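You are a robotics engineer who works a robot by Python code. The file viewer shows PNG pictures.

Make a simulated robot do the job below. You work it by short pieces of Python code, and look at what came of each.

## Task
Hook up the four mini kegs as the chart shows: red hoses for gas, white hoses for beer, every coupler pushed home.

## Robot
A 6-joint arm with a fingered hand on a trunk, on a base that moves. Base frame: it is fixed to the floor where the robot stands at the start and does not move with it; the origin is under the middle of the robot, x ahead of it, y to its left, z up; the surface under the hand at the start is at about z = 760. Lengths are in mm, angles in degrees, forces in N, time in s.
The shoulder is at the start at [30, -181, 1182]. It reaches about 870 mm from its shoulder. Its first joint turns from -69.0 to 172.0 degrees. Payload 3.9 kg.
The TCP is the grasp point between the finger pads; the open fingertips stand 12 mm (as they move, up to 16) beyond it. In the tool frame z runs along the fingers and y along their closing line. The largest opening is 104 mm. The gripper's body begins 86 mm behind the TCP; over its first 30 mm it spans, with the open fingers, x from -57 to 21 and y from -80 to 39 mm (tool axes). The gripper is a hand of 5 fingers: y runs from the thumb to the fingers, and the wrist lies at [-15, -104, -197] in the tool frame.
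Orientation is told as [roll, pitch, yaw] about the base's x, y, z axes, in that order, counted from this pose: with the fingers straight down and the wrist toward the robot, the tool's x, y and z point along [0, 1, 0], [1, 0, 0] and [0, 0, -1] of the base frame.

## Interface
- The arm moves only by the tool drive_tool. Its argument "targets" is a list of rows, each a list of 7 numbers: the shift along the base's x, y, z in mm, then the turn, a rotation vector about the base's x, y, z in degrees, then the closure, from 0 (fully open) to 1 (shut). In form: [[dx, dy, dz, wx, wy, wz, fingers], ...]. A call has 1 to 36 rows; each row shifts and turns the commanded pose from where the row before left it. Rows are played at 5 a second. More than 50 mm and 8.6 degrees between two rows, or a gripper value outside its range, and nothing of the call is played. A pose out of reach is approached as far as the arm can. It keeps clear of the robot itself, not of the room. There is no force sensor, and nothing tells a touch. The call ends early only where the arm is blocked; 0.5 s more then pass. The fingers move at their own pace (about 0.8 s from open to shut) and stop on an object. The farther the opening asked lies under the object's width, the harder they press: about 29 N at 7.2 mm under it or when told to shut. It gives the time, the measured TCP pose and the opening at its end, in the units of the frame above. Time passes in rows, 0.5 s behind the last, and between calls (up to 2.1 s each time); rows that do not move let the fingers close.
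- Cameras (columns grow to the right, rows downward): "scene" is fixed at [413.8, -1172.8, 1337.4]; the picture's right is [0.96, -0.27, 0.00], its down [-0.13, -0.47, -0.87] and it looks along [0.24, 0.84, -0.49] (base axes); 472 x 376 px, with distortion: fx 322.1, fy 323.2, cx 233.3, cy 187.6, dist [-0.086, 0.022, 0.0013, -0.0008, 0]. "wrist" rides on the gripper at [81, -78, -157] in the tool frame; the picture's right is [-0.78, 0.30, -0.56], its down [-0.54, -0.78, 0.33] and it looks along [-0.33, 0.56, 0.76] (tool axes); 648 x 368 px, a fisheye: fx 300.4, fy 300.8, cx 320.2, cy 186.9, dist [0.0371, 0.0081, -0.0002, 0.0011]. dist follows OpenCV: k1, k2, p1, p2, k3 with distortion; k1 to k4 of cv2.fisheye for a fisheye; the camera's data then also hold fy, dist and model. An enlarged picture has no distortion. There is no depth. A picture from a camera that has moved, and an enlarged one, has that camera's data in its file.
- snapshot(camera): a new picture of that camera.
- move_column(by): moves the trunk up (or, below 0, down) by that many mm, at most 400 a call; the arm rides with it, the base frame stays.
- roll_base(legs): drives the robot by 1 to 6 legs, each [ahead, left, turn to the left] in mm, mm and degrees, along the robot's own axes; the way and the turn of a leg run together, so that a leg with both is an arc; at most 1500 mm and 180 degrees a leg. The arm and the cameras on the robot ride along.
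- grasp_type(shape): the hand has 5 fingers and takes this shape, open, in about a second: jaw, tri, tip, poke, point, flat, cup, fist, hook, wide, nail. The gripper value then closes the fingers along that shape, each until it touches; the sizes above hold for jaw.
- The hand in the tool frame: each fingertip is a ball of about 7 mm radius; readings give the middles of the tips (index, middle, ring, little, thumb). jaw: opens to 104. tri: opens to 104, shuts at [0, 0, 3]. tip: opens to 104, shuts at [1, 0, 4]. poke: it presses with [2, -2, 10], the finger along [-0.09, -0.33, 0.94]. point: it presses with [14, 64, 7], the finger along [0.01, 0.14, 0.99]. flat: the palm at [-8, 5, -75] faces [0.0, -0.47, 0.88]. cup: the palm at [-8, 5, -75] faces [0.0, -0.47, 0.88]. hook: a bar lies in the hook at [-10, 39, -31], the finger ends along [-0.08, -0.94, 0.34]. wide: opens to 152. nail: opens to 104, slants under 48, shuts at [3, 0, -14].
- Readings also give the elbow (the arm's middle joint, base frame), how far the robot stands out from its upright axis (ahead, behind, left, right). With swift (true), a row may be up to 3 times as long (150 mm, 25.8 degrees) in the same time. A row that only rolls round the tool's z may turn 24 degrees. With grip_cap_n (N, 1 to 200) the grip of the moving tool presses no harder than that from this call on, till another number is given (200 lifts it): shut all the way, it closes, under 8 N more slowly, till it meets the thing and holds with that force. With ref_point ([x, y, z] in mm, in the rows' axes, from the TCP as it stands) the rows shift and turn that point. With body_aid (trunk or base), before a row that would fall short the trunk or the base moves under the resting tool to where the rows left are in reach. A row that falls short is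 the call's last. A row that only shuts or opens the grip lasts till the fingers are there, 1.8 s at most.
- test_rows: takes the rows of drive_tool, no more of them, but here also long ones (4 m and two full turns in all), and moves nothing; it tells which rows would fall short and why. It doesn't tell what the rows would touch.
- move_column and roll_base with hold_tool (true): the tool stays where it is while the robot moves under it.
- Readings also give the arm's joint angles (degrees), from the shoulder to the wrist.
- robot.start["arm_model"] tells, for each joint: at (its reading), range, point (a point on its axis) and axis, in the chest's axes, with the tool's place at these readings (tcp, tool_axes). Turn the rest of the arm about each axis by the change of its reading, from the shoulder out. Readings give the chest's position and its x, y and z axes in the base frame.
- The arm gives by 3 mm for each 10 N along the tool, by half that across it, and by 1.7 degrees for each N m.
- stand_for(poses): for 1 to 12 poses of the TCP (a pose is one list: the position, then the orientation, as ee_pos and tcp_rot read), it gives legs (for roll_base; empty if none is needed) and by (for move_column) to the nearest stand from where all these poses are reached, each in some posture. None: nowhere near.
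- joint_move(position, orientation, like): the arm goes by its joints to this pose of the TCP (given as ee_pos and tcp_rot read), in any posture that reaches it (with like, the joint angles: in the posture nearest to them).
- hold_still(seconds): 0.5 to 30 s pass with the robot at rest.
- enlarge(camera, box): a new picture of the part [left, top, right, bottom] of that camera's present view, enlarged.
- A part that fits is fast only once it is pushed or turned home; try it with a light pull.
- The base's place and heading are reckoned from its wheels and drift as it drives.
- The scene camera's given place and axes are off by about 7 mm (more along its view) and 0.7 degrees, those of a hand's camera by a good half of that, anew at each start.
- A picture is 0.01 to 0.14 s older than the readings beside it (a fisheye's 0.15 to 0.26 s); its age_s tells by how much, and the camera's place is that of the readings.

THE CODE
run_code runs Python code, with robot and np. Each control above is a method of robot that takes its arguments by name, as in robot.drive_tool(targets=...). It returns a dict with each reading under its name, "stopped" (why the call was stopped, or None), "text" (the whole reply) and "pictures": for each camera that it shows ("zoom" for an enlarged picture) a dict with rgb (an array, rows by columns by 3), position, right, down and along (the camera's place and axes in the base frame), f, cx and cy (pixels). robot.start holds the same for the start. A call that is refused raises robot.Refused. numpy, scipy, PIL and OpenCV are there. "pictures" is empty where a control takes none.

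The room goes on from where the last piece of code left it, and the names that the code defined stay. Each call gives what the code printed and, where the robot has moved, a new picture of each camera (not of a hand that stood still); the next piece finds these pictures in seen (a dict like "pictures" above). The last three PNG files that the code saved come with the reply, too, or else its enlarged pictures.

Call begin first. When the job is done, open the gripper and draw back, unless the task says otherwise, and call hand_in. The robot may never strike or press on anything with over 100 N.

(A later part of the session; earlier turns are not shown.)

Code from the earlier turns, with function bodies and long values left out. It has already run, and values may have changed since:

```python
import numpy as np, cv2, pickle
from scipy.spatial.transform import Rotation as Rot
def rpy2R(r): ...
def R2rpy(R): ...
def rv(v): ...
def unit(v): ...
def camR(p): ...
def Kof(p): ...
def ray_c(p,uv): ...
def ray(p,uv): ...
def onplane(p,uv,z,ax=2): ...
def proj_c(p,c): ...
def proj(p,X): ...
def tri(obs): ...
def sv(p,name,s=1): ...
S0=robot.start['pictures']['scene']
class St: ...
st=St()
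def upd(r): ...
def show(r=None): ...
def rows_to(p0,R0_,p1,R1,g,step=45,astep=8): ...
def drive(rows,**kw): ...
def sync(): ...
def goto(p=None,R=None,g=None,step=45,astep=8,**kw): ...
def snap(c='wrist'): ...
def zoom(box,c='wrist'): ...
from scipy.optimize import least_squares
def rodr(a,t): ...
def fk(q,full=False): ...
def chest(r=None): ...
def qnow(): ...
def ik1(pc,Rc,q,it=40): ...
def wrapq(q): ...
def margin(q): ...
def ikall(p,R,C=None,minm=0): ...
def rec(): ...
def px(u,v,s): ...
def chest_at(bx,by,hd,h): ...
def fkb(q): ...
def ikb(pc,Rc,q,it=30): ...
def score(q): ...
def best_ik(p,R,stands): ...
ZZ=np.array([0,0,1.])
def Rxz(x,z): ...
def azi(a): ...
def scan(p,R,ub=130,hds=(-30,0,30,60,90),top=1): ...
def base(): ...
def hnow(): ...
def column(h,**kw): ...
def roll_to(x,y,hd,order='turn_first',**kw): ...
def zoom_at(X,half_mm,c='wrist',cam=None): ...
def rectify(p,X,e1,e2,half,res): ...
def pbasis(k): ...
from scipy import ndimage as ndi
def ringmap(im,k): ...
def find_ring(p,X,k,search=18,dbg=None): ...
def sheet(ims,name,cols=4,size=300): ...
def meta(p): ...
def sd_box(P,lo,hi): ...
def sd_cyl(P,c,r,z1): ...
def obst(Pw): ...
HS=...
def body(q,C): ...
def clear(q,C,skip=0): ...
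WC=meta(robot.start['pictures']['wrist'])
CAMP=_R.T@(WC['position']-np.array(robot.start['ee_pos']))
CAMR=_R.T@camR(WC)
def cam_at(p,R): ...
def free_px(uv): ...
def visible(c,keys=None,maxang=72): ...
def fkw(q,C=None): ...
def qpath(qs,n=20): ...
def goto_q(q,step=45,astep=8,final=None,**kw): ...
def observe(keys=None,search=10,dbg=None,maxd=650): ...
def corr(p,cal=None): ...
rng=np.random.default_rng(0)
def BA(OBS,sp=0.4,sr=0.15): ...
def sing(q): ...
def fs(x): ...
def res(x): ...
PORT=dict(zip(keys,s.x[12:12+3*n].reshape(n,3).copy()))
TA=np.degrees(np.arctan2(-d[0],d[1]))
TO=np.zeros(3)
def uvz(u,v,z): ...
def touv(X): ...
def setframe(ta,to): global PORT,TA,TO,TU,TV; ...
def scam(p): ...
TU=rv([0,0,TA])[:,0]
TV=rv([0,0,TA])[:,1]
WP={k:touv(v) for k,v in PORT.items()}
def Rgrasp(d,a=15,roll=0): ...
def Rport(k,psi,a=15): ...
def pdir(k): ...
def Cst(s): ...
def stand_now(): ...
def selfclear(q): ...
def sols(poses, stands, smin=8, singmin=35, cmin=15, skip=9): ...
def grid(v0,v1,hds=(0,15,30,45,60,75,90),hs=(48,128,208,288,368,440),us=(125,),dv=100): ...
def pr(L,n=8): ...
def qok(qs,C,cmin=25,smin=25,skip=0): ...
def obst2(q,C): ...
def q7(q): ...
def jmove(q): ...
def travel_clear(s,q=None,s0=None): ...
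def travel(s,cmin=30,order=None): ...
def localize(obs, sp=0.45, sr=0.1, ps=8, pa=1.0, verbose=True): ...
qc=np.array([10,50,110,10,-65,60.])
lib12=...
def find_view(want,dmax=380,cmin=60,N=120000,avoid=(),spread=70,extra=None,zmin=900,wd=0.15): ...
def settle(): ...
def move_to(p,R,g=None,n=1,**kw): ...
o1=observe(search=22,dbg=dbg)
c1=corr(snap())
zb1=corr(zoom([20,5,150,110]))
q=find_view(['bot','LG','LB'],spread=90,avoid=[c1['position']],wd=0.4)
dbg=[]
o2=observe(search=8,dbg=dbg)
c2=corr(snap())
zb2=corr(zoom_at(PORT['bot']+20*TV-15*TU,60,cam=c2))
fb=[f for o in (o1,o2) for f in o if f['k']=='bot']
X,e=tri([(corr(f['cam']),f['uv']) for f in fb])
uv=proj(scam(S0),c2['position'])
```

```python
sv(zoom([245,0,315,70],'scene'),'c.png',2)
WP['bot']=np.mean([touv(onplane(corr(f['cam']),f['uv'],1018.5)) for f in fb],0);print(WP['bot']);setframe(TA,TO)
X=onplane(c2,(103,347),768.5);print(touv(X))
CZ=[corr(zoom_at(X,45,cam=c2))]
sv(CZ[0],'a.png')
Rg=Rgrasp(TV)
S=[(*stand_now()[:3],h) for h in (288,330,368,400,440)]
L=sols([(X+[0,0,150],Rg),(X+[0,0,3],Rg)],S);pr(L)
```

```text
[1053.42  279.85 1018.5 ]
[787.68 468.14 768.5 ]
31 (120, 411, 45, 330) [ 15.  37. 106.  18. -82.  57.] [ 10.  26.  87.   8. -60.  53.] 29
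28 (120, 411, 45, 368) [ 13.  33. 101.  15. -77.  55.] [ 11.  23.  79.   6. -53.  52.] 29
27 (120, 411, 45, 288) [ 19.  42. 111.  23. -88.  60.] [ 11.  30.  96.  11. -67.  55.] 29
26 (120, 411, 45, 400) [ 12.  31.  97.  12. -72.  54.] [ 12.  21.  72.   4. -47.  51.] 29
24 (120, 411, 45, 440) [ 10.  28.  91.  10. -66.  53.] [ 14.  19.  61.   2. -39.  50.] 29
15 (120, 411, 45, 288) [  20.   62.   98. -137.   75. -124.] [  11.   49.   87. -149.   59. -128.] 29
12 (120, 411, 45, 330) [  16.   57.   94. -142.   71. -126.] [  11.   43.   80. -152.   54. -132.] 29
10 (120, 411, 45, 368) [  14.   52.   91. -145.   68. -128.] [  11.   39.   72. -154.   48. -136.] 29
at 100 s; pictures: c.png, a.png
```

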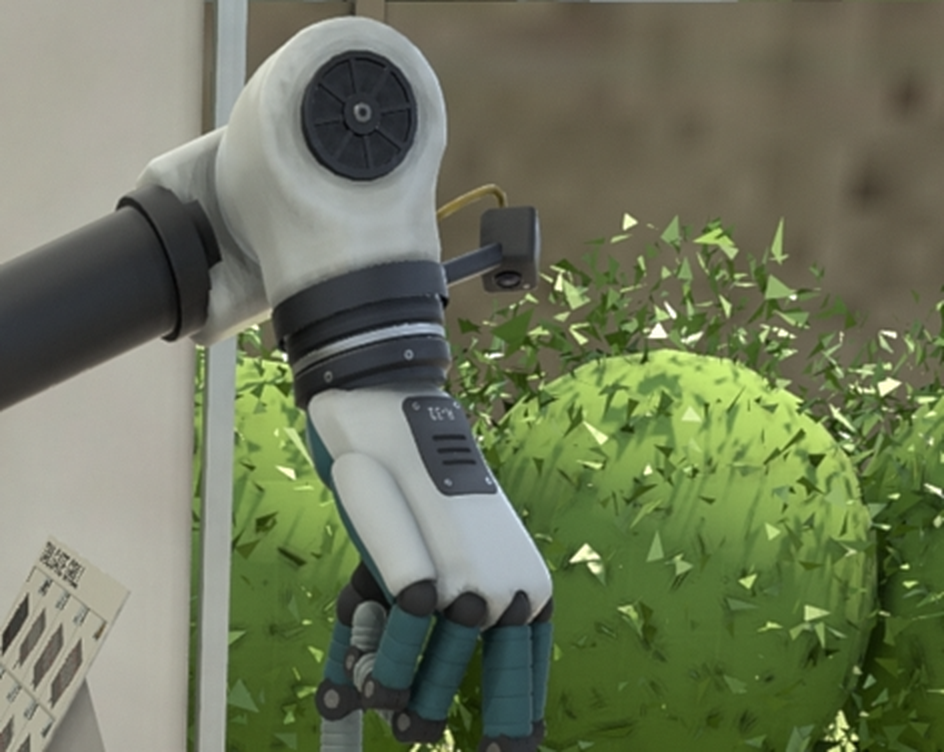

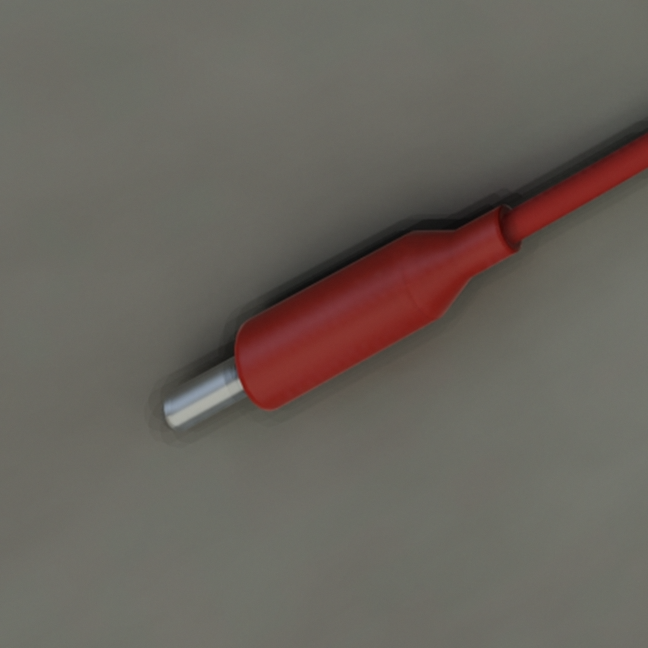

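```python
lib13=r'''
DIM={'r':dict(rb=8.5,Lb=26.3,rp=4.0,Lp=14.0,rs=4.7,Lc=31.5,Ls=40.3),'w':dict(rb=8.5,Lb=26.3,rp=5.0,Lp=14.0,rs=4.7,Lc=31.5,Ls=40.3)}
def perp(d):
    a=np.cross(d,[0.3,0.5,0.81]);a/=np.linalg.norm(a);return a,np.cross(d,a)
def outline(c,F,d,D):
    # 3-D points on the visible outline, and their part tags; c: camera position
    w=c-F; h=w@d; e=w-h*d; L=np.linalg.norm(e); e/=L; n=np.cross(d,e); P=[];T=[];G=[]
    def side(r,s0,s1,N,tag):
        for sg in (1,-1):
            o=r*(r/L*e+sg*np.sqrt(1-(r/L)**2)*n)
            for s in np.linspace(s0,s1,N): P.append(F+s*d+o);T.append(d);G.append(tag)
    def arc(r,s,a0,a1,N,tag):
        for a in np.radians(np.linspace(a0,a1,N)): P.append(F+s*d+r*(np.cos(a)*e+np.sin(a)*n));T.append(-np.sin(a)*e+np.cos(a)*n);G.append(tag)
    side(D['rb'],-1.5,-D['Lb']+1.5,18,'b'); side(D['rp'],5.0,D['Lp']-2.0,9,'p'); side(D['rs'],-D['Lc']-3.5,-D['Ls']+1.5,5,'s')
    arc(D['rb'],0,-75,75,16,'f')
    sg=D.get('front',h>D['Lp'])
    arc(D['rp']-0.9,D['Lp'],*((120,240) if sg else (-60,60)),8,'t')
    return np.array(P),np.array(T),np.array(G)
def edges(p,P,T,w,tagw=None):
    uv=proj(p,P); t=proj(p,P+0.1*T)-uv; sc=np.linalg.norm(proj(p,P[:1]+perp(unit(P[0]-p['position']))[0])-uv[:1]); t/=np.linalg.norm(t,axis=1)[:,None]; n=np.c_[-t[:,1],t[:,0]]
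    if '_g' not in p: p['_g']=np.sqrt(cv2.GaussianBlur(p['rgb'].astype(np.float32),(0,0),0.9)+8)
    k=np.arange(-w*sc,w*sc+.01,0.25); pr=0
    for o in (-2,0,2):
        xy=uv[:,None]+n[:,None]*k[None,:,None]+t[:,None]*o
        pr=pr+np.stack([ndi.map_coordinates(p['_g'][...,c],[xy[...,1],xy[...,0]],order=1,mode='nearest') for c in range(3)],-1)/3
    g=np.gradient(ndi.gaussian_filter1d(pr,2,axis=1),axis=1)*4
    g=np.sqrt((g**2).sum(-1)+4*(g[...,0]-g[...,1])**2); gw=g*np.exp(-0.5*(k/(w*sc))**2); i=gw.argmax(1); s=g[np.arange(len(i)),i]
    H,W=p['rgb'].shape[:2]; ok=(s>0.12)&(i>0)&(i<len(k)-1)&(uv[:,0]>3)&(uv[:,0]<W-3)&(uv[:,1]>3)&(uv[:,1]<H-3)
    return uv+n*k[i][:,None],n,ok,sc
def fit_coupler(pics,F,d,col,prior=None,free=(),ws=(3,2,1,0.6,0.5),tags='bpsft',mask=None,out=None):
    D=dict(DIM[col]); F=np.array(F,float); d=unit(d)
    for w in ws:
        E=[]
        for p in pics:
            Dp=dict(D,front=(p['position']-F)@d>D['Lp'])
            P,T,G=outline(p['position'],F,d,Dp); e,n,ok,sc=edges(p,P,T,w); ok&=np.isin(G,list(tags))
            if mask: ok&=mask(p,P)
            E.append((e,n,ok,sc,Dp['front']))
        a,b=perp(d)
        def unp(x): return F+x[:3],unit(d+np.radians(x[3])*a+np.radians(x[4])*b),dict(D,**{k:D[k]+v for k,v in zip(free,x[5:])})
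        def res(x):
            F1,d1,D1=unp(x); o=[]
            for p,(e,n,ok,sc,fr) in zip(pics,E):
                P,_,_=outline(p['position'],F1,d1,dict(D1,front=fr)); o.append((((proj(p,P)-e)*n).sum(1)/sc)[ok]/(0.12*max(1,w)))
            o.append(x[:3]/30);o.append(x[3:5]/30)
            if prior: o.append(np.atleast_1d(prior(F1,d1,D1)))
            return np.concatenate(o)
        s=least_squares(res,np.zeros(5+len(free)),loss='cauchy'); F,d,D=unp(s.x)
    n=sum(e[2].sum() for e in E); r=np.abs(s.fun[:n])*0.12
    if out is not None:
        for p,(e,nn,ok,sc,fr) in zip(pics,E):
            im=p['rgb'].copy(); P,_,_=outline(p['position'],F,d,dict(D,front=fr))
            for u in e[ok]: cv2.circle(im,tuple(np.round(u*8).astype(int)),12,(255,255,0),-1,cv2.LINE_AA,3)
            for u in proj(p,P): cv2.circle(im,tuple(np.round(u*8).astype(int)),10,(0,255,0),-1,cv2.LINE_AA,3)
            out.append(im)
    return F,d,D,(int(n),int((r<0.15).sum()),round(float(np.median(r)),3))
'''
open('lib13.py','w').write(lib13); exec(lib13)
HS[15]=[87,-88,-171,25]
qh=L[1][2][0]
print(qok([qnow(),qh],chest()))
goto_q(qh);column(345);move_to(X+[0,0,130]+30*TV,Rg);settle()
c=corr(snap());CZ.append(corr(zoom_at(X,45,cam=c)))
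move_to(X+[0,0,50]-10*TV,Rg);settle()
c=corr(snap());CZ.append(corr(zoom_at(X,45,cam=c)))
ims=[]
F,d,D,qq=fit_coupler(CZ,X+15*TV,TV,'r',free=('rb','rp','Lp','rs'),ws=(6,5,4,3,2,1,.6,.5),out=ims)
print(touv(F),d@np.array([TU,TV,ZZ]).T,D,qq);sheet(ims,'a.png',cols=3,size=560)
```

```text
(np.float64(72.21281270232748), np.float64(50.87382657224104), np.float64(187.07225154184445))
[785.92 483.55 766.55] [-0.  1.  0.] {'rb': np.float64(9.03784066490603), 'Lb': 26.3, 'rp': np.float64(4.021655433947396), 'Lp': np.float64(13.276489529135894), 'rs': np.float64(5.034166823879156), 'Lc': 31.5, 'Ls': 40.3} (220, 185, 0.036)
at 110 s; pictures: scene, wrist, a.png
```

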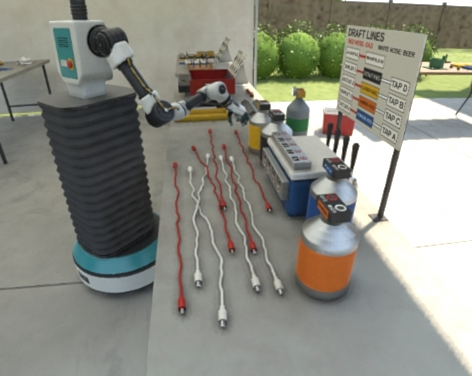

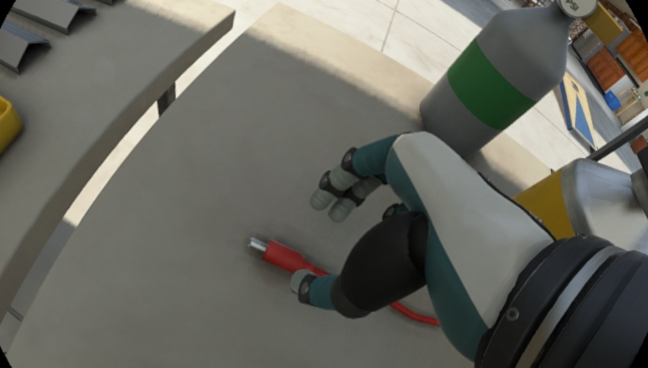

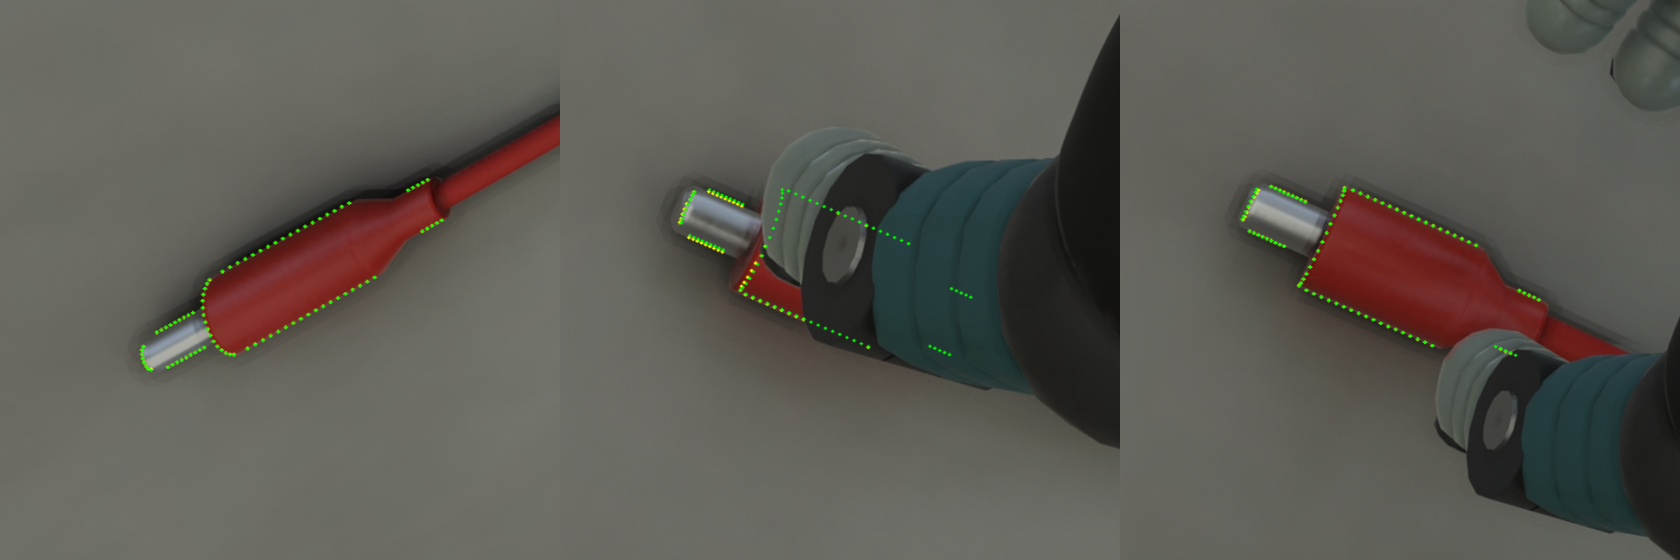

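```python
CZ=[CZ[0],CZ[2]]
for dv in [(-90,-10,40),(-30,-90,50)]:
    p=X+dv[0]*TU+dv[1]*TV+[0,0,dv[2]]
    L=sols([(p,Rg)],[stand_now()]);pr(L,1)
    move_to(p,Rg);settle();c=corr(snap());CZ.append(corr(zoom_at(X,45,cam=c)))
ims=[]
F,d,D,qq=fit_coupler(CZ,F,d,'r',free=('rb','rp','Lp','rs'),ws=(3,2,1,.6,.5),out=ims)
print(touv(F),d@np.array([TU,TV,ZZ]).T,D,qq);sheet(ims,'a.png',cols=2,size=600)
DIM['r'].update(rb=9,rp=4,rs=5,Lp=D['Lp'],Lb=27)
for z in CZ:
    F1,d1,_,qq=fit_coupler([z],F,d,'r',ws=(2,1,.6,.5));print(touv(F1),d1@np.array([TU,TV,ZZ]).T,qq)
```

```text
30 (120, 411, 45, 345) [ -4.  25. 109.   3. -68.  60.] [ -4.  25. 109.   3. -68.  60.] 66
37 (120, 411, 45, 345) [-12.  48. 104.  19. -56.  70.] [-12.  48. 104.  19. -56.  70.] 39
[785.93 483.59 766.61] [-0.  1.  0.] {'rb': np.float64(9.022568432914102), 'Lb': 26.3, 'rp': np.float64(4.040306897762488), 'Lp': np.float64(13.146233164833951), 'rs': np.float64(5.032230209320955), 'Lc': 31.5, 'Ls': 40.3} (320, 206, 0.067)
[785.9  483.68 766.48] [0.   1.   0.01] (88, 87, 0.017)
[785.5  483.46 767.94] [ 0.01  1.   -0.02] (86, 80, 0.01)
[786.1  483.63 767.28] [ 0.  1. -0.] (78, 71, 0.019)
[785.76 485.28 766.4 ] [-0.01  1.    0.02] (88, 88, 0.024)
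at 114 s; pictures: scene, wrist, a.png
```

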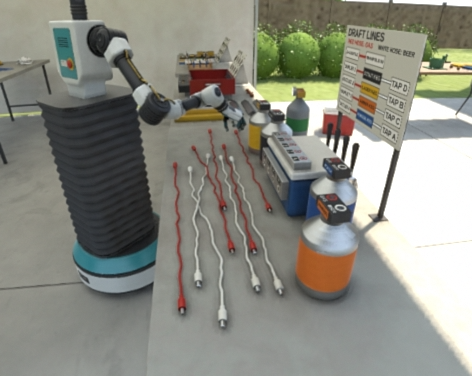

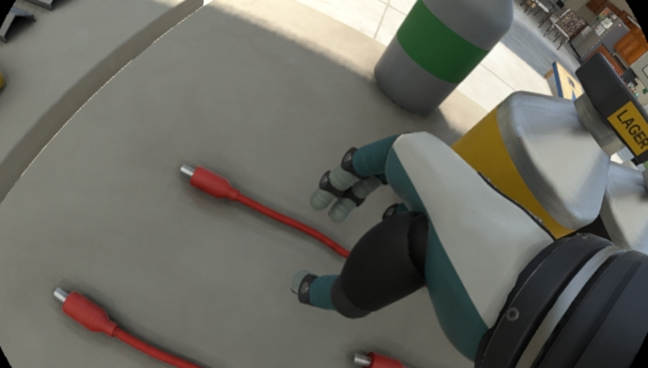

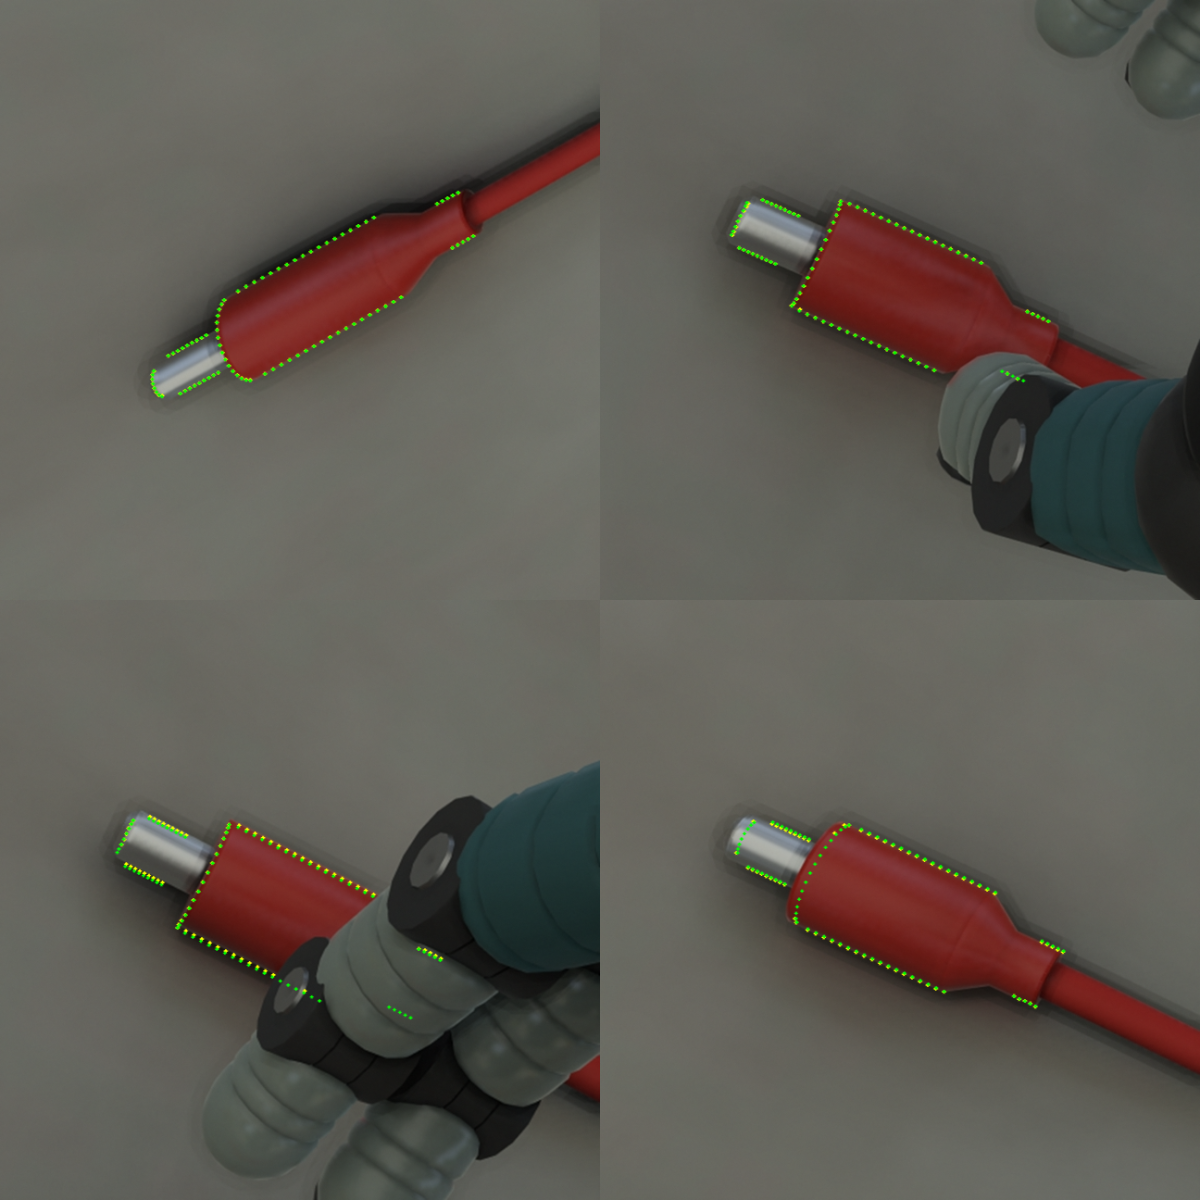

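```python
TZ=758
lib14=r'''
def grasp_pose(F,d,a=15,s=16.5,zt=None,roll=0):
    R=Rgrasp(d,a,roll); d=unit([d[0],d[1],0]); T=np.array(F)-s*d; T[2]=zt or (TZ+7.7+8.5*np.sin(np.radians(a)))
    return T-R@[0,0,4],R
def inhand(col,F0=None,d0=None,name='h.png',ws=(4,3,2,1,.6,.5),tags='bpft'):
    # coupler pose in the tool frame
    c=corr(snap()); F0=st.Ft if F0 is None else F0; d0=st.dt if d0 is None else d0
    F=st.p+st.R@F0; d=st.R@d0; z=corr(zoom_at(F-5*d,36,cam=c)); ims=[]
    tips=np.array(st.r['fingertips']); th=st.p+st.R@tips[4]
    def mask(p,P):
        r=P-p['position']; r/=np.linalg.norm(r,axis=1)[:,None]; ok=np.ones(len(P),bool)
        for X,rad in ((th,8.6),(th+st.R@[0,-5,-10],9.5),(th+st.R@[0,-10,-20],11),(th+st.R@[0,-14,-32],11)):
            ok&=np.linalg.norm(np.cross(X-p['position'],r),axis=1)>rad
        return ok
    F,d,D,qq=fit_coupler([z],F,d,col,ws=ws,out=ims,mask=mask,tags=tags)
    st.Ft=st.R.T@(F-st.p); st.dt=st.R.T@d; st.hz=z
    print('inhand F',st.Ft,'tip',st.Ft+13.5*st.dt,'tilt',round(np.degrees(np.arctan2(st.dt[2],st.dt[0])),1),'yaw',round(np.degrees(np.arcsin(st.dt[1])),1),qq,'gap',st.r['finger_gap'])
    if name: sv(ims[0],name)
    return ims[0]
'''
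open('lib14.py','w').write(lib14); exec(lib14)
F=uvz(785.8,483.9,767);d=TV
g,Rg=grasp_pose(F,d)
move_to(g+[0,0,30],Rg,0.62);print(st.p-g)
move_to(g+[0,0,6],Rg,step=15);print(st.p-g)
sync();goto(g,Rg);print(st.p-g,st.r['fingertips'])
r=goto(g=1.0);print(r['finger_gap'],r['fingertips'],st.p-g)
st.Ft=st.R.T@(F-st.p);st.dt=st.R.T@d;print(st.Ft,st.dt)
goto(st.cp+[0,0,40],step=10);settle();print(st.r['finger_gap'],st.r['fingertips'])
inhand('r')
```

```text
[-0.86  0.19 32.14]
[0.64 0.39 4.84]
[ 0.84 -0.71  1.04] [[9.3, 27.7, 4.0], [-9.2, 25.8, 2.9], [-24.0, -6.7, -55.5], [-36.4, -8.1, -61.7], [1.1, -27.8, 3.3]]
10.8 [[9.4, 10.7, 3.9], [-8.7, 11.2, 4.6], [-24.0, -6.7, -55.5], [-36.4, -8.1, -61.7], [-0.7, -16.9, 2.9]] [2.54 1.09 2.64]
[13.62 -2.43 11.29] [ 0.97 -0.    0.26]
0.0 [[9.8, 1.2, 4.0], [-9.5, 0.4, 2.6], [-24.7, -7.3, -58.2], [-36.0, -7.9, -63.7], [1.4, 1.6, 1.4]]
inhand F [ 26.98 -23.72 -25.92] tip [ 39.25 -26.54 -21.06] tilt 21.6 yaw -12.1 (22, 14, 0.111) gap 0.0
at 122 s; pictures: scene, wrist, h.png
```

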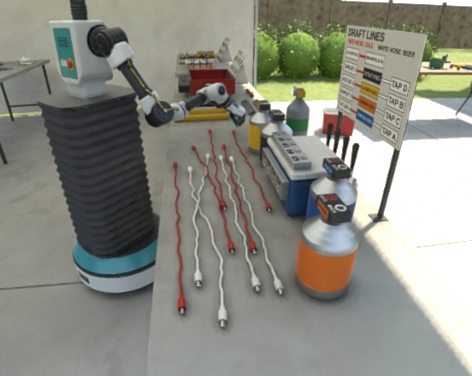

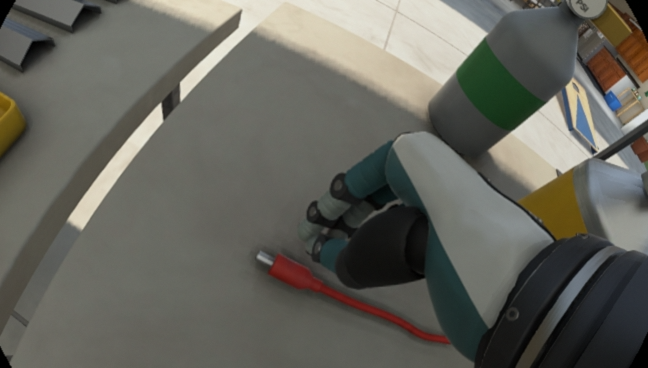

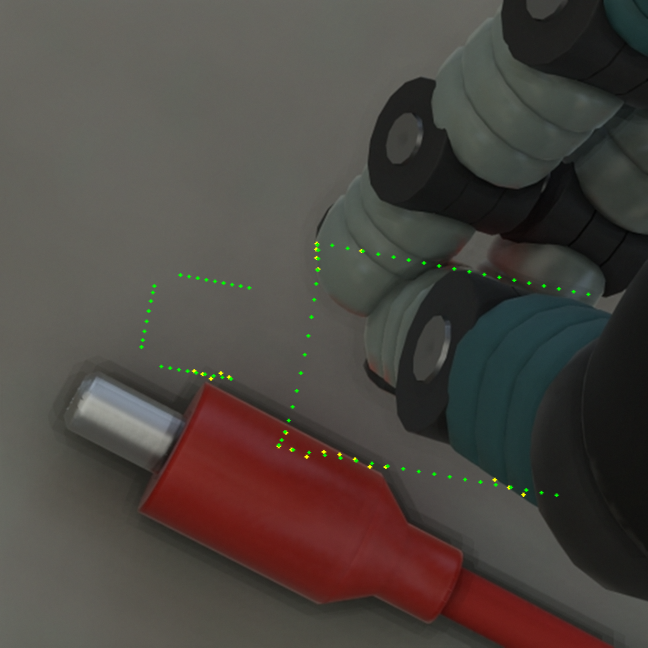

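```python
goto(g=0.62);settle()
def see_table(F,d,col,ws=(5,4,3,2,1,.6,.5),name='h.png',tags='bpfts'):
    st.Ft=st.R.T@(F-st.p);st.dt=st.R.T@d; inhand(col,ws=ws,name=name,tags=tags)
    return st.p+st.R@st.Ft,st.R@st.dt
F,d=see_table(F,d,'r');print(touv(F),d)
g,Rg=grasp_pose(F,d,a=10,zt=F[2]-0.5)
sync();goto(g+[0,0,8],Rg,step=15);settle()
F,d=see_table(F,d,'r');print(touv(F),d)
def tips_rel(F,d):
    T=st.p+np.array(st.r['fingertips'])[[0,1,4]]@st.R.T-F; d=unit([d[0],d[1],0]); return T@np.array([d,np.cross(d,ZZ),ZZ]).T
print(tips_rel(F,d))
for dz in (-5,-2,-1,-1,-1):
    goto(st.cp+[0,0,dz]);settle();F,d=see_table(F,d,'r',ws=(2,1,.6,.5));print(dz,st.cp[2],st.p[2],F[2],tips_rel(F,d).ravel())
```

```text
inhand F [-44.77  46.78 187.46] tip [-31.82  43.17 188.66] tilt 5.3 yaw -15.5 (37, 23, 0.131) gap 39.0
[834.34 471.77 618.67] [-0.12  0.98  0.16]
STOPPED: stopped in row 7: the arm was blocked; the commanded pose is now the measured one
short: clock: 125.5
ee_pos: [876.8, 341.1, 770.2]
tcp_rot: [13.5, -0.2, -2.1]
finger_gap: 30.2
shape: tri
fingertips: [[7.7, 18.2, 4.0], [-9.7, 15.4, -1.7], [-25.5, -7.4, -58.1], [-35.8, -7.8, -65.0], [1.1, -11.9, 0.4]]
joint angles: [15.8, 26.4, 0.0, 78.0, 13.4, -55.3, 41.0]
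elbow: [466.3, 195.0, 957.8]
joints allow a turn about the tool's z of: [90.0, -80.0]
trunk travel left (down, up): [-345.0, 112.0
numpy/_core/fromnumeric.py:3860: RuntimeWarning: Mean of empty slice.
  return _methods._mean(a, axis=axis, dtype=dtype,
numpy/_core/_methods.py:144: RuntimeWarning: invalid value encountered in scalar divide
  ret = ret.dtype.type(ret / rcount)
inhand F [-32.63  15.7  150.41] tip [-19.32  13.59 151.32] tilt 3.9 yaw -9.0 (0, 0, nan) gap 22.7
[834.34 471.77 618.67] [-0.12  0.98  0.16]
[[  5.81   1.54 151.9 ]
 [-10.46  -5.83 149.1 ]
 [  3.26 -35.77 152.52]]
inhand F [-32.47  15.5  150.03] tip [-19.17  13.42 150.94] tilt 3.9 yaw -8.9 (0, 0, nan) gap 38.6
-5 765.2 771.9 618.6704234788917 [  4.38  10.1  152.03 -12.31   1.97 150.54   4.68 -42.72 151.09]
inhand F [-32.9   15.47 149.91] tip [-19.6   13.38 150.87] tilt 4.1 yaw -8.9 (0, 0, nan) gap 39.0
-2 763.2 771.9 618.6704234788915 [  4.25  10.38 152.01 -12.43   2.25 150.47   4.55 -42.43 151.14]
inhand F [-32.03  15.77 149.49] tip [-18.73  13.68 150.41] tilt 3.9 yaw -8.9 (0, 0, nan) gap 39.6
-1 762.2 771.3 618.6704234788915 [  4.08  10.06 151.38 -12.61   1.92 149.9    4.39 -42.76 150.54]
inhand F [-32.13  15.87 149.47] tip [-18.82  13.79 150.39] tilt 3.9 yaw -8.9 (0, 0, nan) gap 39.6
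-1 761.2 771.3 618.6704234788915 [  4.19   9.97 151.38 -12.49   1.84 149.9    4.5  -42.84 150.54]
inhand F [-32.39  15.97 149.42] tip [-19.08  13.89 150.36] tilt 4.0 yaw -8.9 (0, 0, nan) gap 39.6
-1 760.2 771.3 618.6704234788913 [  4.21   9.87 151.4  -12.48   1.74 149.88   4.51 -42.94 150.54]
at 131 s; pictures: scene, wrist, h.png
```

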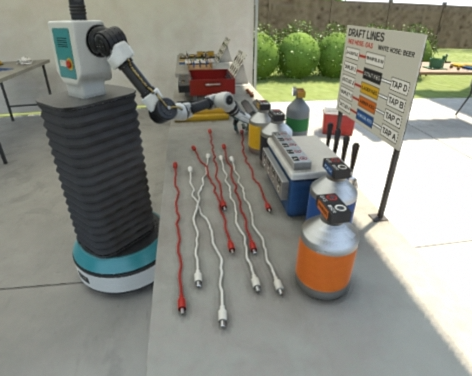

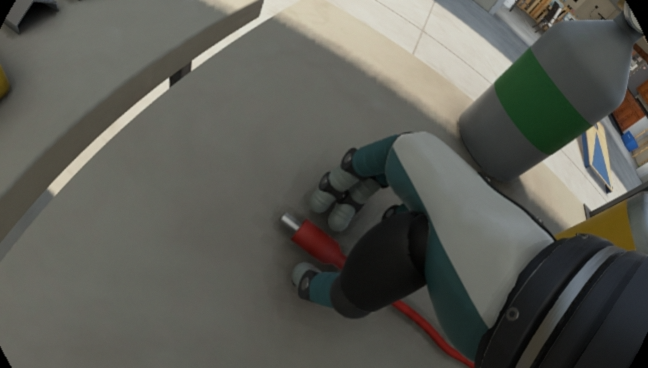

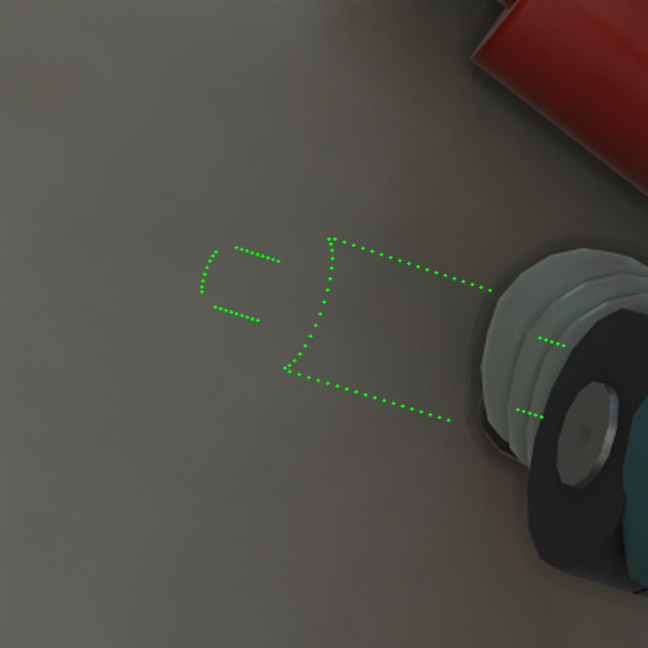

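```python
print(st.r['fingertips'],st.p,st.r['tcp_rot'])
goto(st.cp+[0,0,50],step=15);settle();show();print(st.r['fingertips'])
lib15=r'''
TIPS=np.array([[8.5,22,4.3],[-8.7,22,4.3],[0,-22,3.3]])
def drive(rows,floor=-2.5,**kw):
    # guard: no commanded fingertip may go under the table top
    p=st.cp.copy();R=st.cR.copy(); z0=(p+TIPS@R.T)[:,2].min()
    for w in rows:
        assert np.all(np.isfinite(w)),'bad row'
        p=p+np.array(w[:3]);R=rv(w[3:6])@R; z=(p+TIPS@R.T)[:,2].min()
        assert z>=min(TZ+7.5+floor,z0-1e-6),('guard: fingertip too low',z)
    for i in range(0,len(rows),36):
        ch=rows[i:i+36]
        r=upd(robot.drive_tool(targets=ch,**kw))
        for w in ch:
            st.cp=st.cp+np.array(w[:3]); st.cR=rv(w[3:6])@st.cR
        st.g=ch[-1][6]
        if r.get('stopped') or np.linalg.norm(st.cp-st.p)>15 or 'out of reach' in r['text']:
            sync(); raise RuntimeError('move fell short: '+r['text'][:700])
    return r
'''
open('lib15.py','w').write(lib15); exec(lib15)
c=corr(snap());z=corr(zoom_at(uvz(795,470,767),50,cam=c));sv(z,'a.png')
```

```text
[[9.0, 26.9, 3.8], [-8.6, 21.5, 1.0], [-25.5, -7.6, -57.7], [-35.6, -8.2, -63.9], [1.1, -25.3, 2.1]] [874.7 341.  771.3] [13.7, -0.7, -2.0]
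{'clock': 133.2, 'ee_pos': [873.7, 340.1, 807.9], 'tcp_rot': [13.6, -0.3, -2.1], 'finger_gap': 40.6, 'joint angles': [15.1, 28.9, 0.0, 84.9, 14.9, -61.3, 42.9], 'robot x, y, heading': [175.9, 389.5, 36.2]}
[[9.0, 26.9, 3.8], [-8.1, 27.1, 3.5], [-25.2, -7.2, -56.5], [-36.0, -8.5, -61.5], [1.0, -27.1, 3.5]]
at 133 s; pictures: scene, wrist, a.png
```

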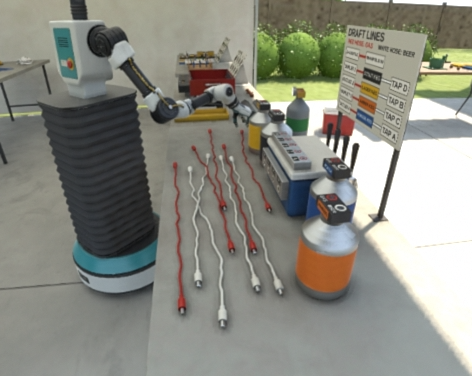

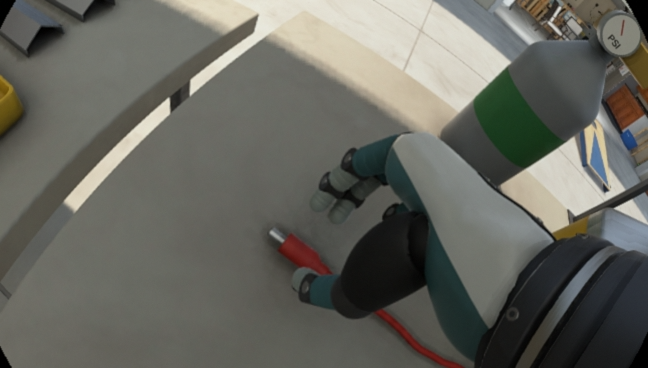

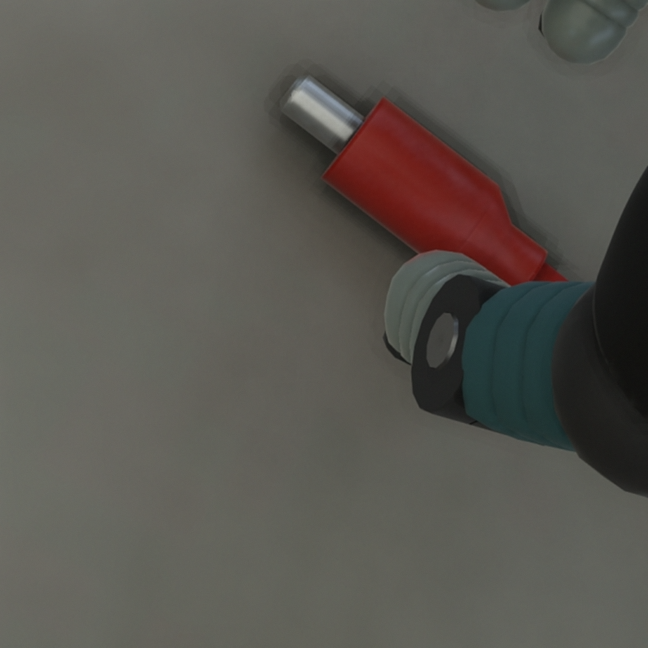

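```python
lib16=r'''
ZC=767.0
def colmap(im,col):
    f=im.astype(np.float32)+4
    if col=='r': return np.clip(((f[...,0]-f[...,1])/(f[...,0]+f[...,1])-0.08)/0.25,0,1)
    g=f.min(2); lo=np.median(g[g>10]); hi=np.percentile(g,99)
    return np.clip((g-lo)/max(hi-lo,10)*1.8,0,1)
def search_table(z,X,d,col,rng_mm=25,rng_deg=180,zc=None):
    # X: rough middle of the body. -> front face, direction
    res=0.5; half=rng_mm+42; X=np.array([X[0],X[1],zc or ZC]); ex,ey=np.array([1.,0,0]),np.array([0,1.,0])
    m=colmap(rectify(z,X,ex,ey,half,res),col); g=np.arange(-40,40.01,res); A,B=np.meshgrid(g,g); best=(-9,)
    a0=np.degrees(np.arctan2(d[1],d[0])); v=unit(X-z['position'])
    for a in np.radians(a0+np.arange(-rng_deg,rng_deg+.1,4)):
        s=A*np.cos(a)+B*np.sin(a)-14; t=np.abs(-A*np.sin(a)+B*np.cos(a))
        k=np.hypot(v[2],-v[0]*np.sin(a)+v[1]*np.cos(a))/abs(v[2])
        r=np.interp(-s,[0,27,32,41,41.1],[9,9,5,5,3.2])*k
        ins=(s<0)&(t<r)&(s>-46); out=(s<4)&(s>-44)&(t<np.interp(-s,[0,27,32],[9,9,9])*k+4)&~ins&~((s>0)&(t<5.5*k))
        c=cv2.filter2D(m,-1,(ins/ins.sum()-out/out.sum()).astype(np.float32)); b=int(42/res); cc=c[b:-b,b:-b]
        j,i=np.unravel_index(cc.argmax(),cc.shape)
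        if cc.max()>best[0]: best=(cc.max(),a,(i+b)*res-half,(j+b)*res-half)
    d=np.array([np.cos(best[1]),np.sin(best[1]),0]); return X+[best[2],best[3],0]+14*d,d,best[0]
def thumb_mask():
    th=st.p+st.R@np.array(st.r['fingertips'][4]); R=st.R.copy(); ix=st.p+st.R@np.array(st.r['fingertips'][0])
    def mask(p,P):
        r=P-p['position']; L=np.linalg.norm(r,axis=1); r=r/L[:,None]; ok=np.ones(len(P),bool)
        for X,rad in ((th,8.6),(th+R@[0,-5,-10],9.5),(th+R@[0,-10,-20],11),(th+R@[0,-14,-32],11),(ix,8.3),(ix+R@[0,10,-12],10)):
            ok&=(np.linalg.norm(np.cross(X-p['position'],r),axis=1)>rad)|((X-p['position'])@r.T>L)
        return ok
    return mask
def see_table(F,d,col,search=0,rng_deg=40,name='h.png',zs=1.0,strict=True,zc=None):
    zc=zc or ZC
    c=corr(snap()); z=corr(zoom_at(F-12*d,40+search,cam=c)); ims=[]; sc=0
    if search: F,d,sc=search_table(z,F-14*d,d,col,search,rng_deg,zc)
    F1,d1,D,qq=fit_coupler([z],F,d,col,ws=(3,2,1,.6,.5),out=ims,mask=thumb_mask(),prior=lambda F,d,D:np.array([(F[2]-zc)/zs,d[2]/0.04]))
    print('table F',touv(F1),'az',round(np.degrees(np.arctan2(d1@TV,d1@TU)),1),'dz',round(d1[2],2),qq,'score',round(float(sc),2))
    if name: sv(ims[0],name)
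    if strict: assert qq[1]>=35 and abs(F1[2]-zc)<4 and np.linalg.norm(F1-F)<8,'bad fit'
    return F1,d1
def inhand(col,F0=None,d0=None,name='h.png',ws=(4,3,2,1,.6,.5),tags='bpft',strict=True):
    c=corr(snap()); F0=st.Ft if F0 is None else F0; d0=st.dt if d0 is None else d0
    F=st.p+st.R@F0; d=st.R@d0; z=corr(zoom_at(F-5*d,36,cam=c)); best=None; mask=thumb_mask(); P0,R_=st.p.copy(),st.R.copy()
    def prior(F,d,D):
        T=R_.T@(F-16*d-P0); return np.array([T[1]/2.5,(T[2]-4)/6])
    for k,(sh,rot) in enumerate([(0,0),(-4,0),(4,0),(0,12),(0,-12),(-4,12),(4,-12),(-4,-12),(4,12),(0,25),(0,-25)]):
        d1=rv(st.R[:,1]*rot)@d; ims=[]
        r=fit_coupler([z],F-16*d+16*d1+sh*st.R[:,2],d1,col,ws=ws,out=ims,mask=mask,tags=tags,prior=prior)
        if best is None or r[3][1]>best[0][3][1]: best=(r,ims[0])
        if r[3][1]>=48 and r[3][1]>0.85*r[3][0]: break
    (F,d,D,qq),im=best; Ft=st.R.T@(F-st.p); dt=st.R.T@d; st.hz=z
    print('inhand F',Ft,'tip',Ft+13.5*dt,'tilt',round(np.degrees(np.arctan2(dt[2],dt[0])),1),'yaw',round(np.degrees(np.arcsin(dt[1])),1),qq,'gap',st.r['finger_gap'])
    if name: sv(im,name)
    ok=qq[1]>=35 and np.linalg.norm(Ft-16*dt-[0,0,4])<12
    if strict: assert ok,'bad in-hand fit'
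    if ok: st.Ft,st.dt=Ft,dt
    return im
'''
open('lib16.py','w').write(lib16); exec(lib16)
X=onplane(z,(420,180),ZC)
F,d=see_table(X+14*TV,TV,'r',search=12)
```

```text
table F [820.03 481.31 766.67] az 82.6 dz -0.01 (78, 75, 0.01) score 0.89
at 133 s; pictures: h.png
```

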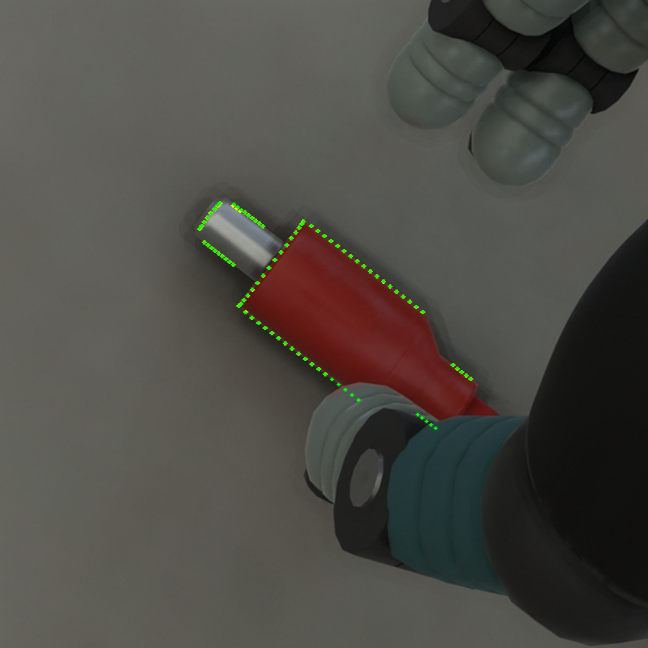

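```python
g,Rg=grasp_pose(F,d,a=0,zt=ZC)
move_to(g+[0,0,30],Rg,0.65)
sync();goto(g+[0,0,7],Rg,step=12);settle()
F,d=see_table(F,d,'r',zs=3);print(tips_rel(F,d).ravel())
for dz in (-3,-1,-1,-1,-1,-1):
    goto(st.cp+[0,0,dz]);settle();F,d=see_table(F,d,'r',zs=3);print(dz,st.cp[2].round(1),st.p[2],tips_rel(F,d).ravel(),st.r['tcp_rot'])
```

```text
table F [819.32 480.57 765.7 ] az 80.7 dz -0.08 (87, 75, 0.046) score 0.0
[ -4.64  24.96   7.3  -21.93  25.76   6.6  -15.01 -25.96   7.8 ]
table F [818.15 482.16 769.05] az 84.2 dz 0.04 (88, 84, 0.029) score 0.0
-3 775.0 774.2 [ -8.19  26.11   1.39 -25.49  25.87   0.69 -15.47 -25.34   1.8 ] [0.0, -0.1, -16.2]
table F [818.54 481.42 769.48] az 84.1 dz 0.04 (88, 85, 0.027) score 0.0
-1 774.0 774.4 [ -7.96  26.01   1.17 -25.26  25.81   0.47 -15.36 -25.42   1.58] [0.0, -0.1, -16.2]
table F [819.93 482.8  769.13] az 84.1 dz 0.04 (88, 85, 0.025) score 0.0
-1 773.0 773.1 [ -7.09  25.69   0.21 -24.4   25.47  -0.49 -14.45 -25.76   0.62] [0.0, -0.1, -16.2]
table F [820.39 480.8  767.26] az 80.8 dz -0.08 (86, 74, 0.046) score 0.0
-1 772.0 772.6 [ -3.45  25.32   1.54 -20.74  26.11   0.84 -13.8  -25.51   2.24] [0.0, 0.0, -16.2]
table F [820.43 480.7  767.51] az 80.7 dz -0.08 (87, 74, 0.048) score 0.0
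-1 771.0 772.6 [ -3.22  25.33   1.29 -20.5   26.13   0.59 -13.6  -25.49   1.99] [0.0, 0.0, -16.2]
table F [819.35 480.49 766.14] az 80.8 dz -0.08 (86, 73, 0.043) score 0.0
-1 770.0 771.8 [ -4.62  26.08   1.83 -21.9   26.87   1.1  -14.97 -24.74   2.61] [0.1, 0.1, -16.2]
at 143 s; pictures: scene, wrist, h.png
```

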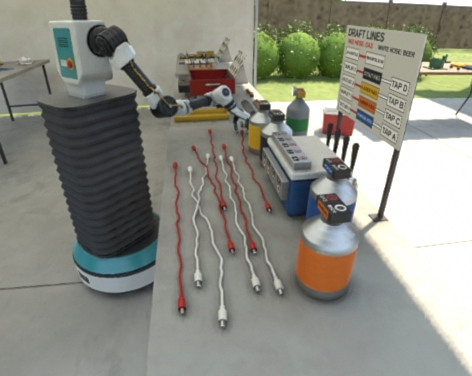

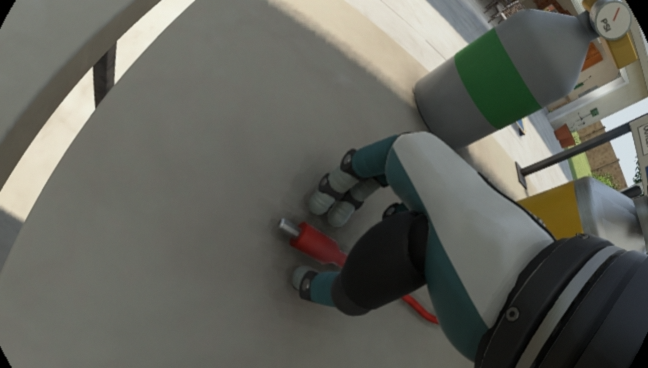

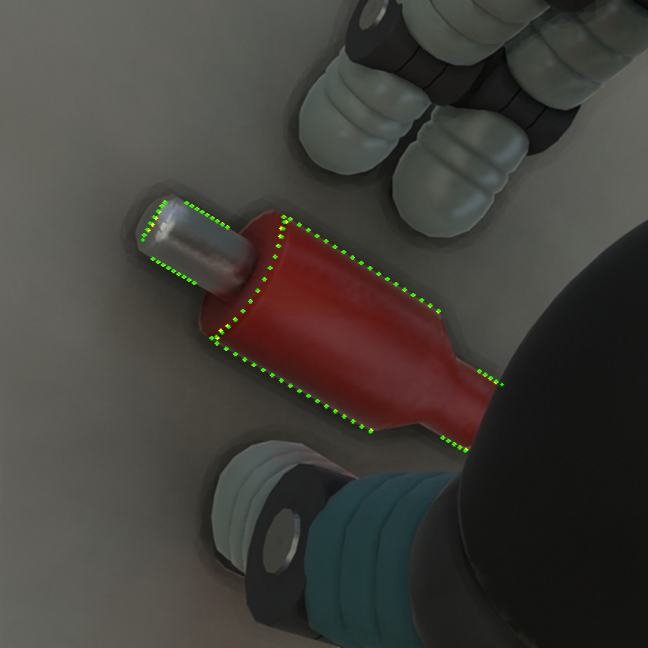

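```python
goto(st.cp+[0,0,1.0])
r=goto(g=1.0,grip_cap_n=8);print(r['finger_gap'],r['fingertips'],st.p)
sv(corr(zoom([265,180,365,290])),'a.png')
goto(st.cp+[0,0,30],step=8);settle();print(st.r['finger_gap'],st.r['fingertips'])
sv(corr(zoom([265,180,365,290])),'b.png')
```

```text
25.0 [[8.9, 18.5, 4.1], [-9.1, 17.4, 4.3], [-24.1, -7.2, -55.5], [-36.0, -8.5, -61.5], [-0.3, -20.8, 3.7]] [875.6 341.5 771.8]
10.9 [[9.4, 11.3, 2.7], [-8.2, 10.3, 4.7], [-25.3, -4.3, -65.7], [-36.5, -6.3, -70.4], [1.6, -15.8, 3.3]]
at 147 s; pictures: scene, wrist, a.png, b.png
```

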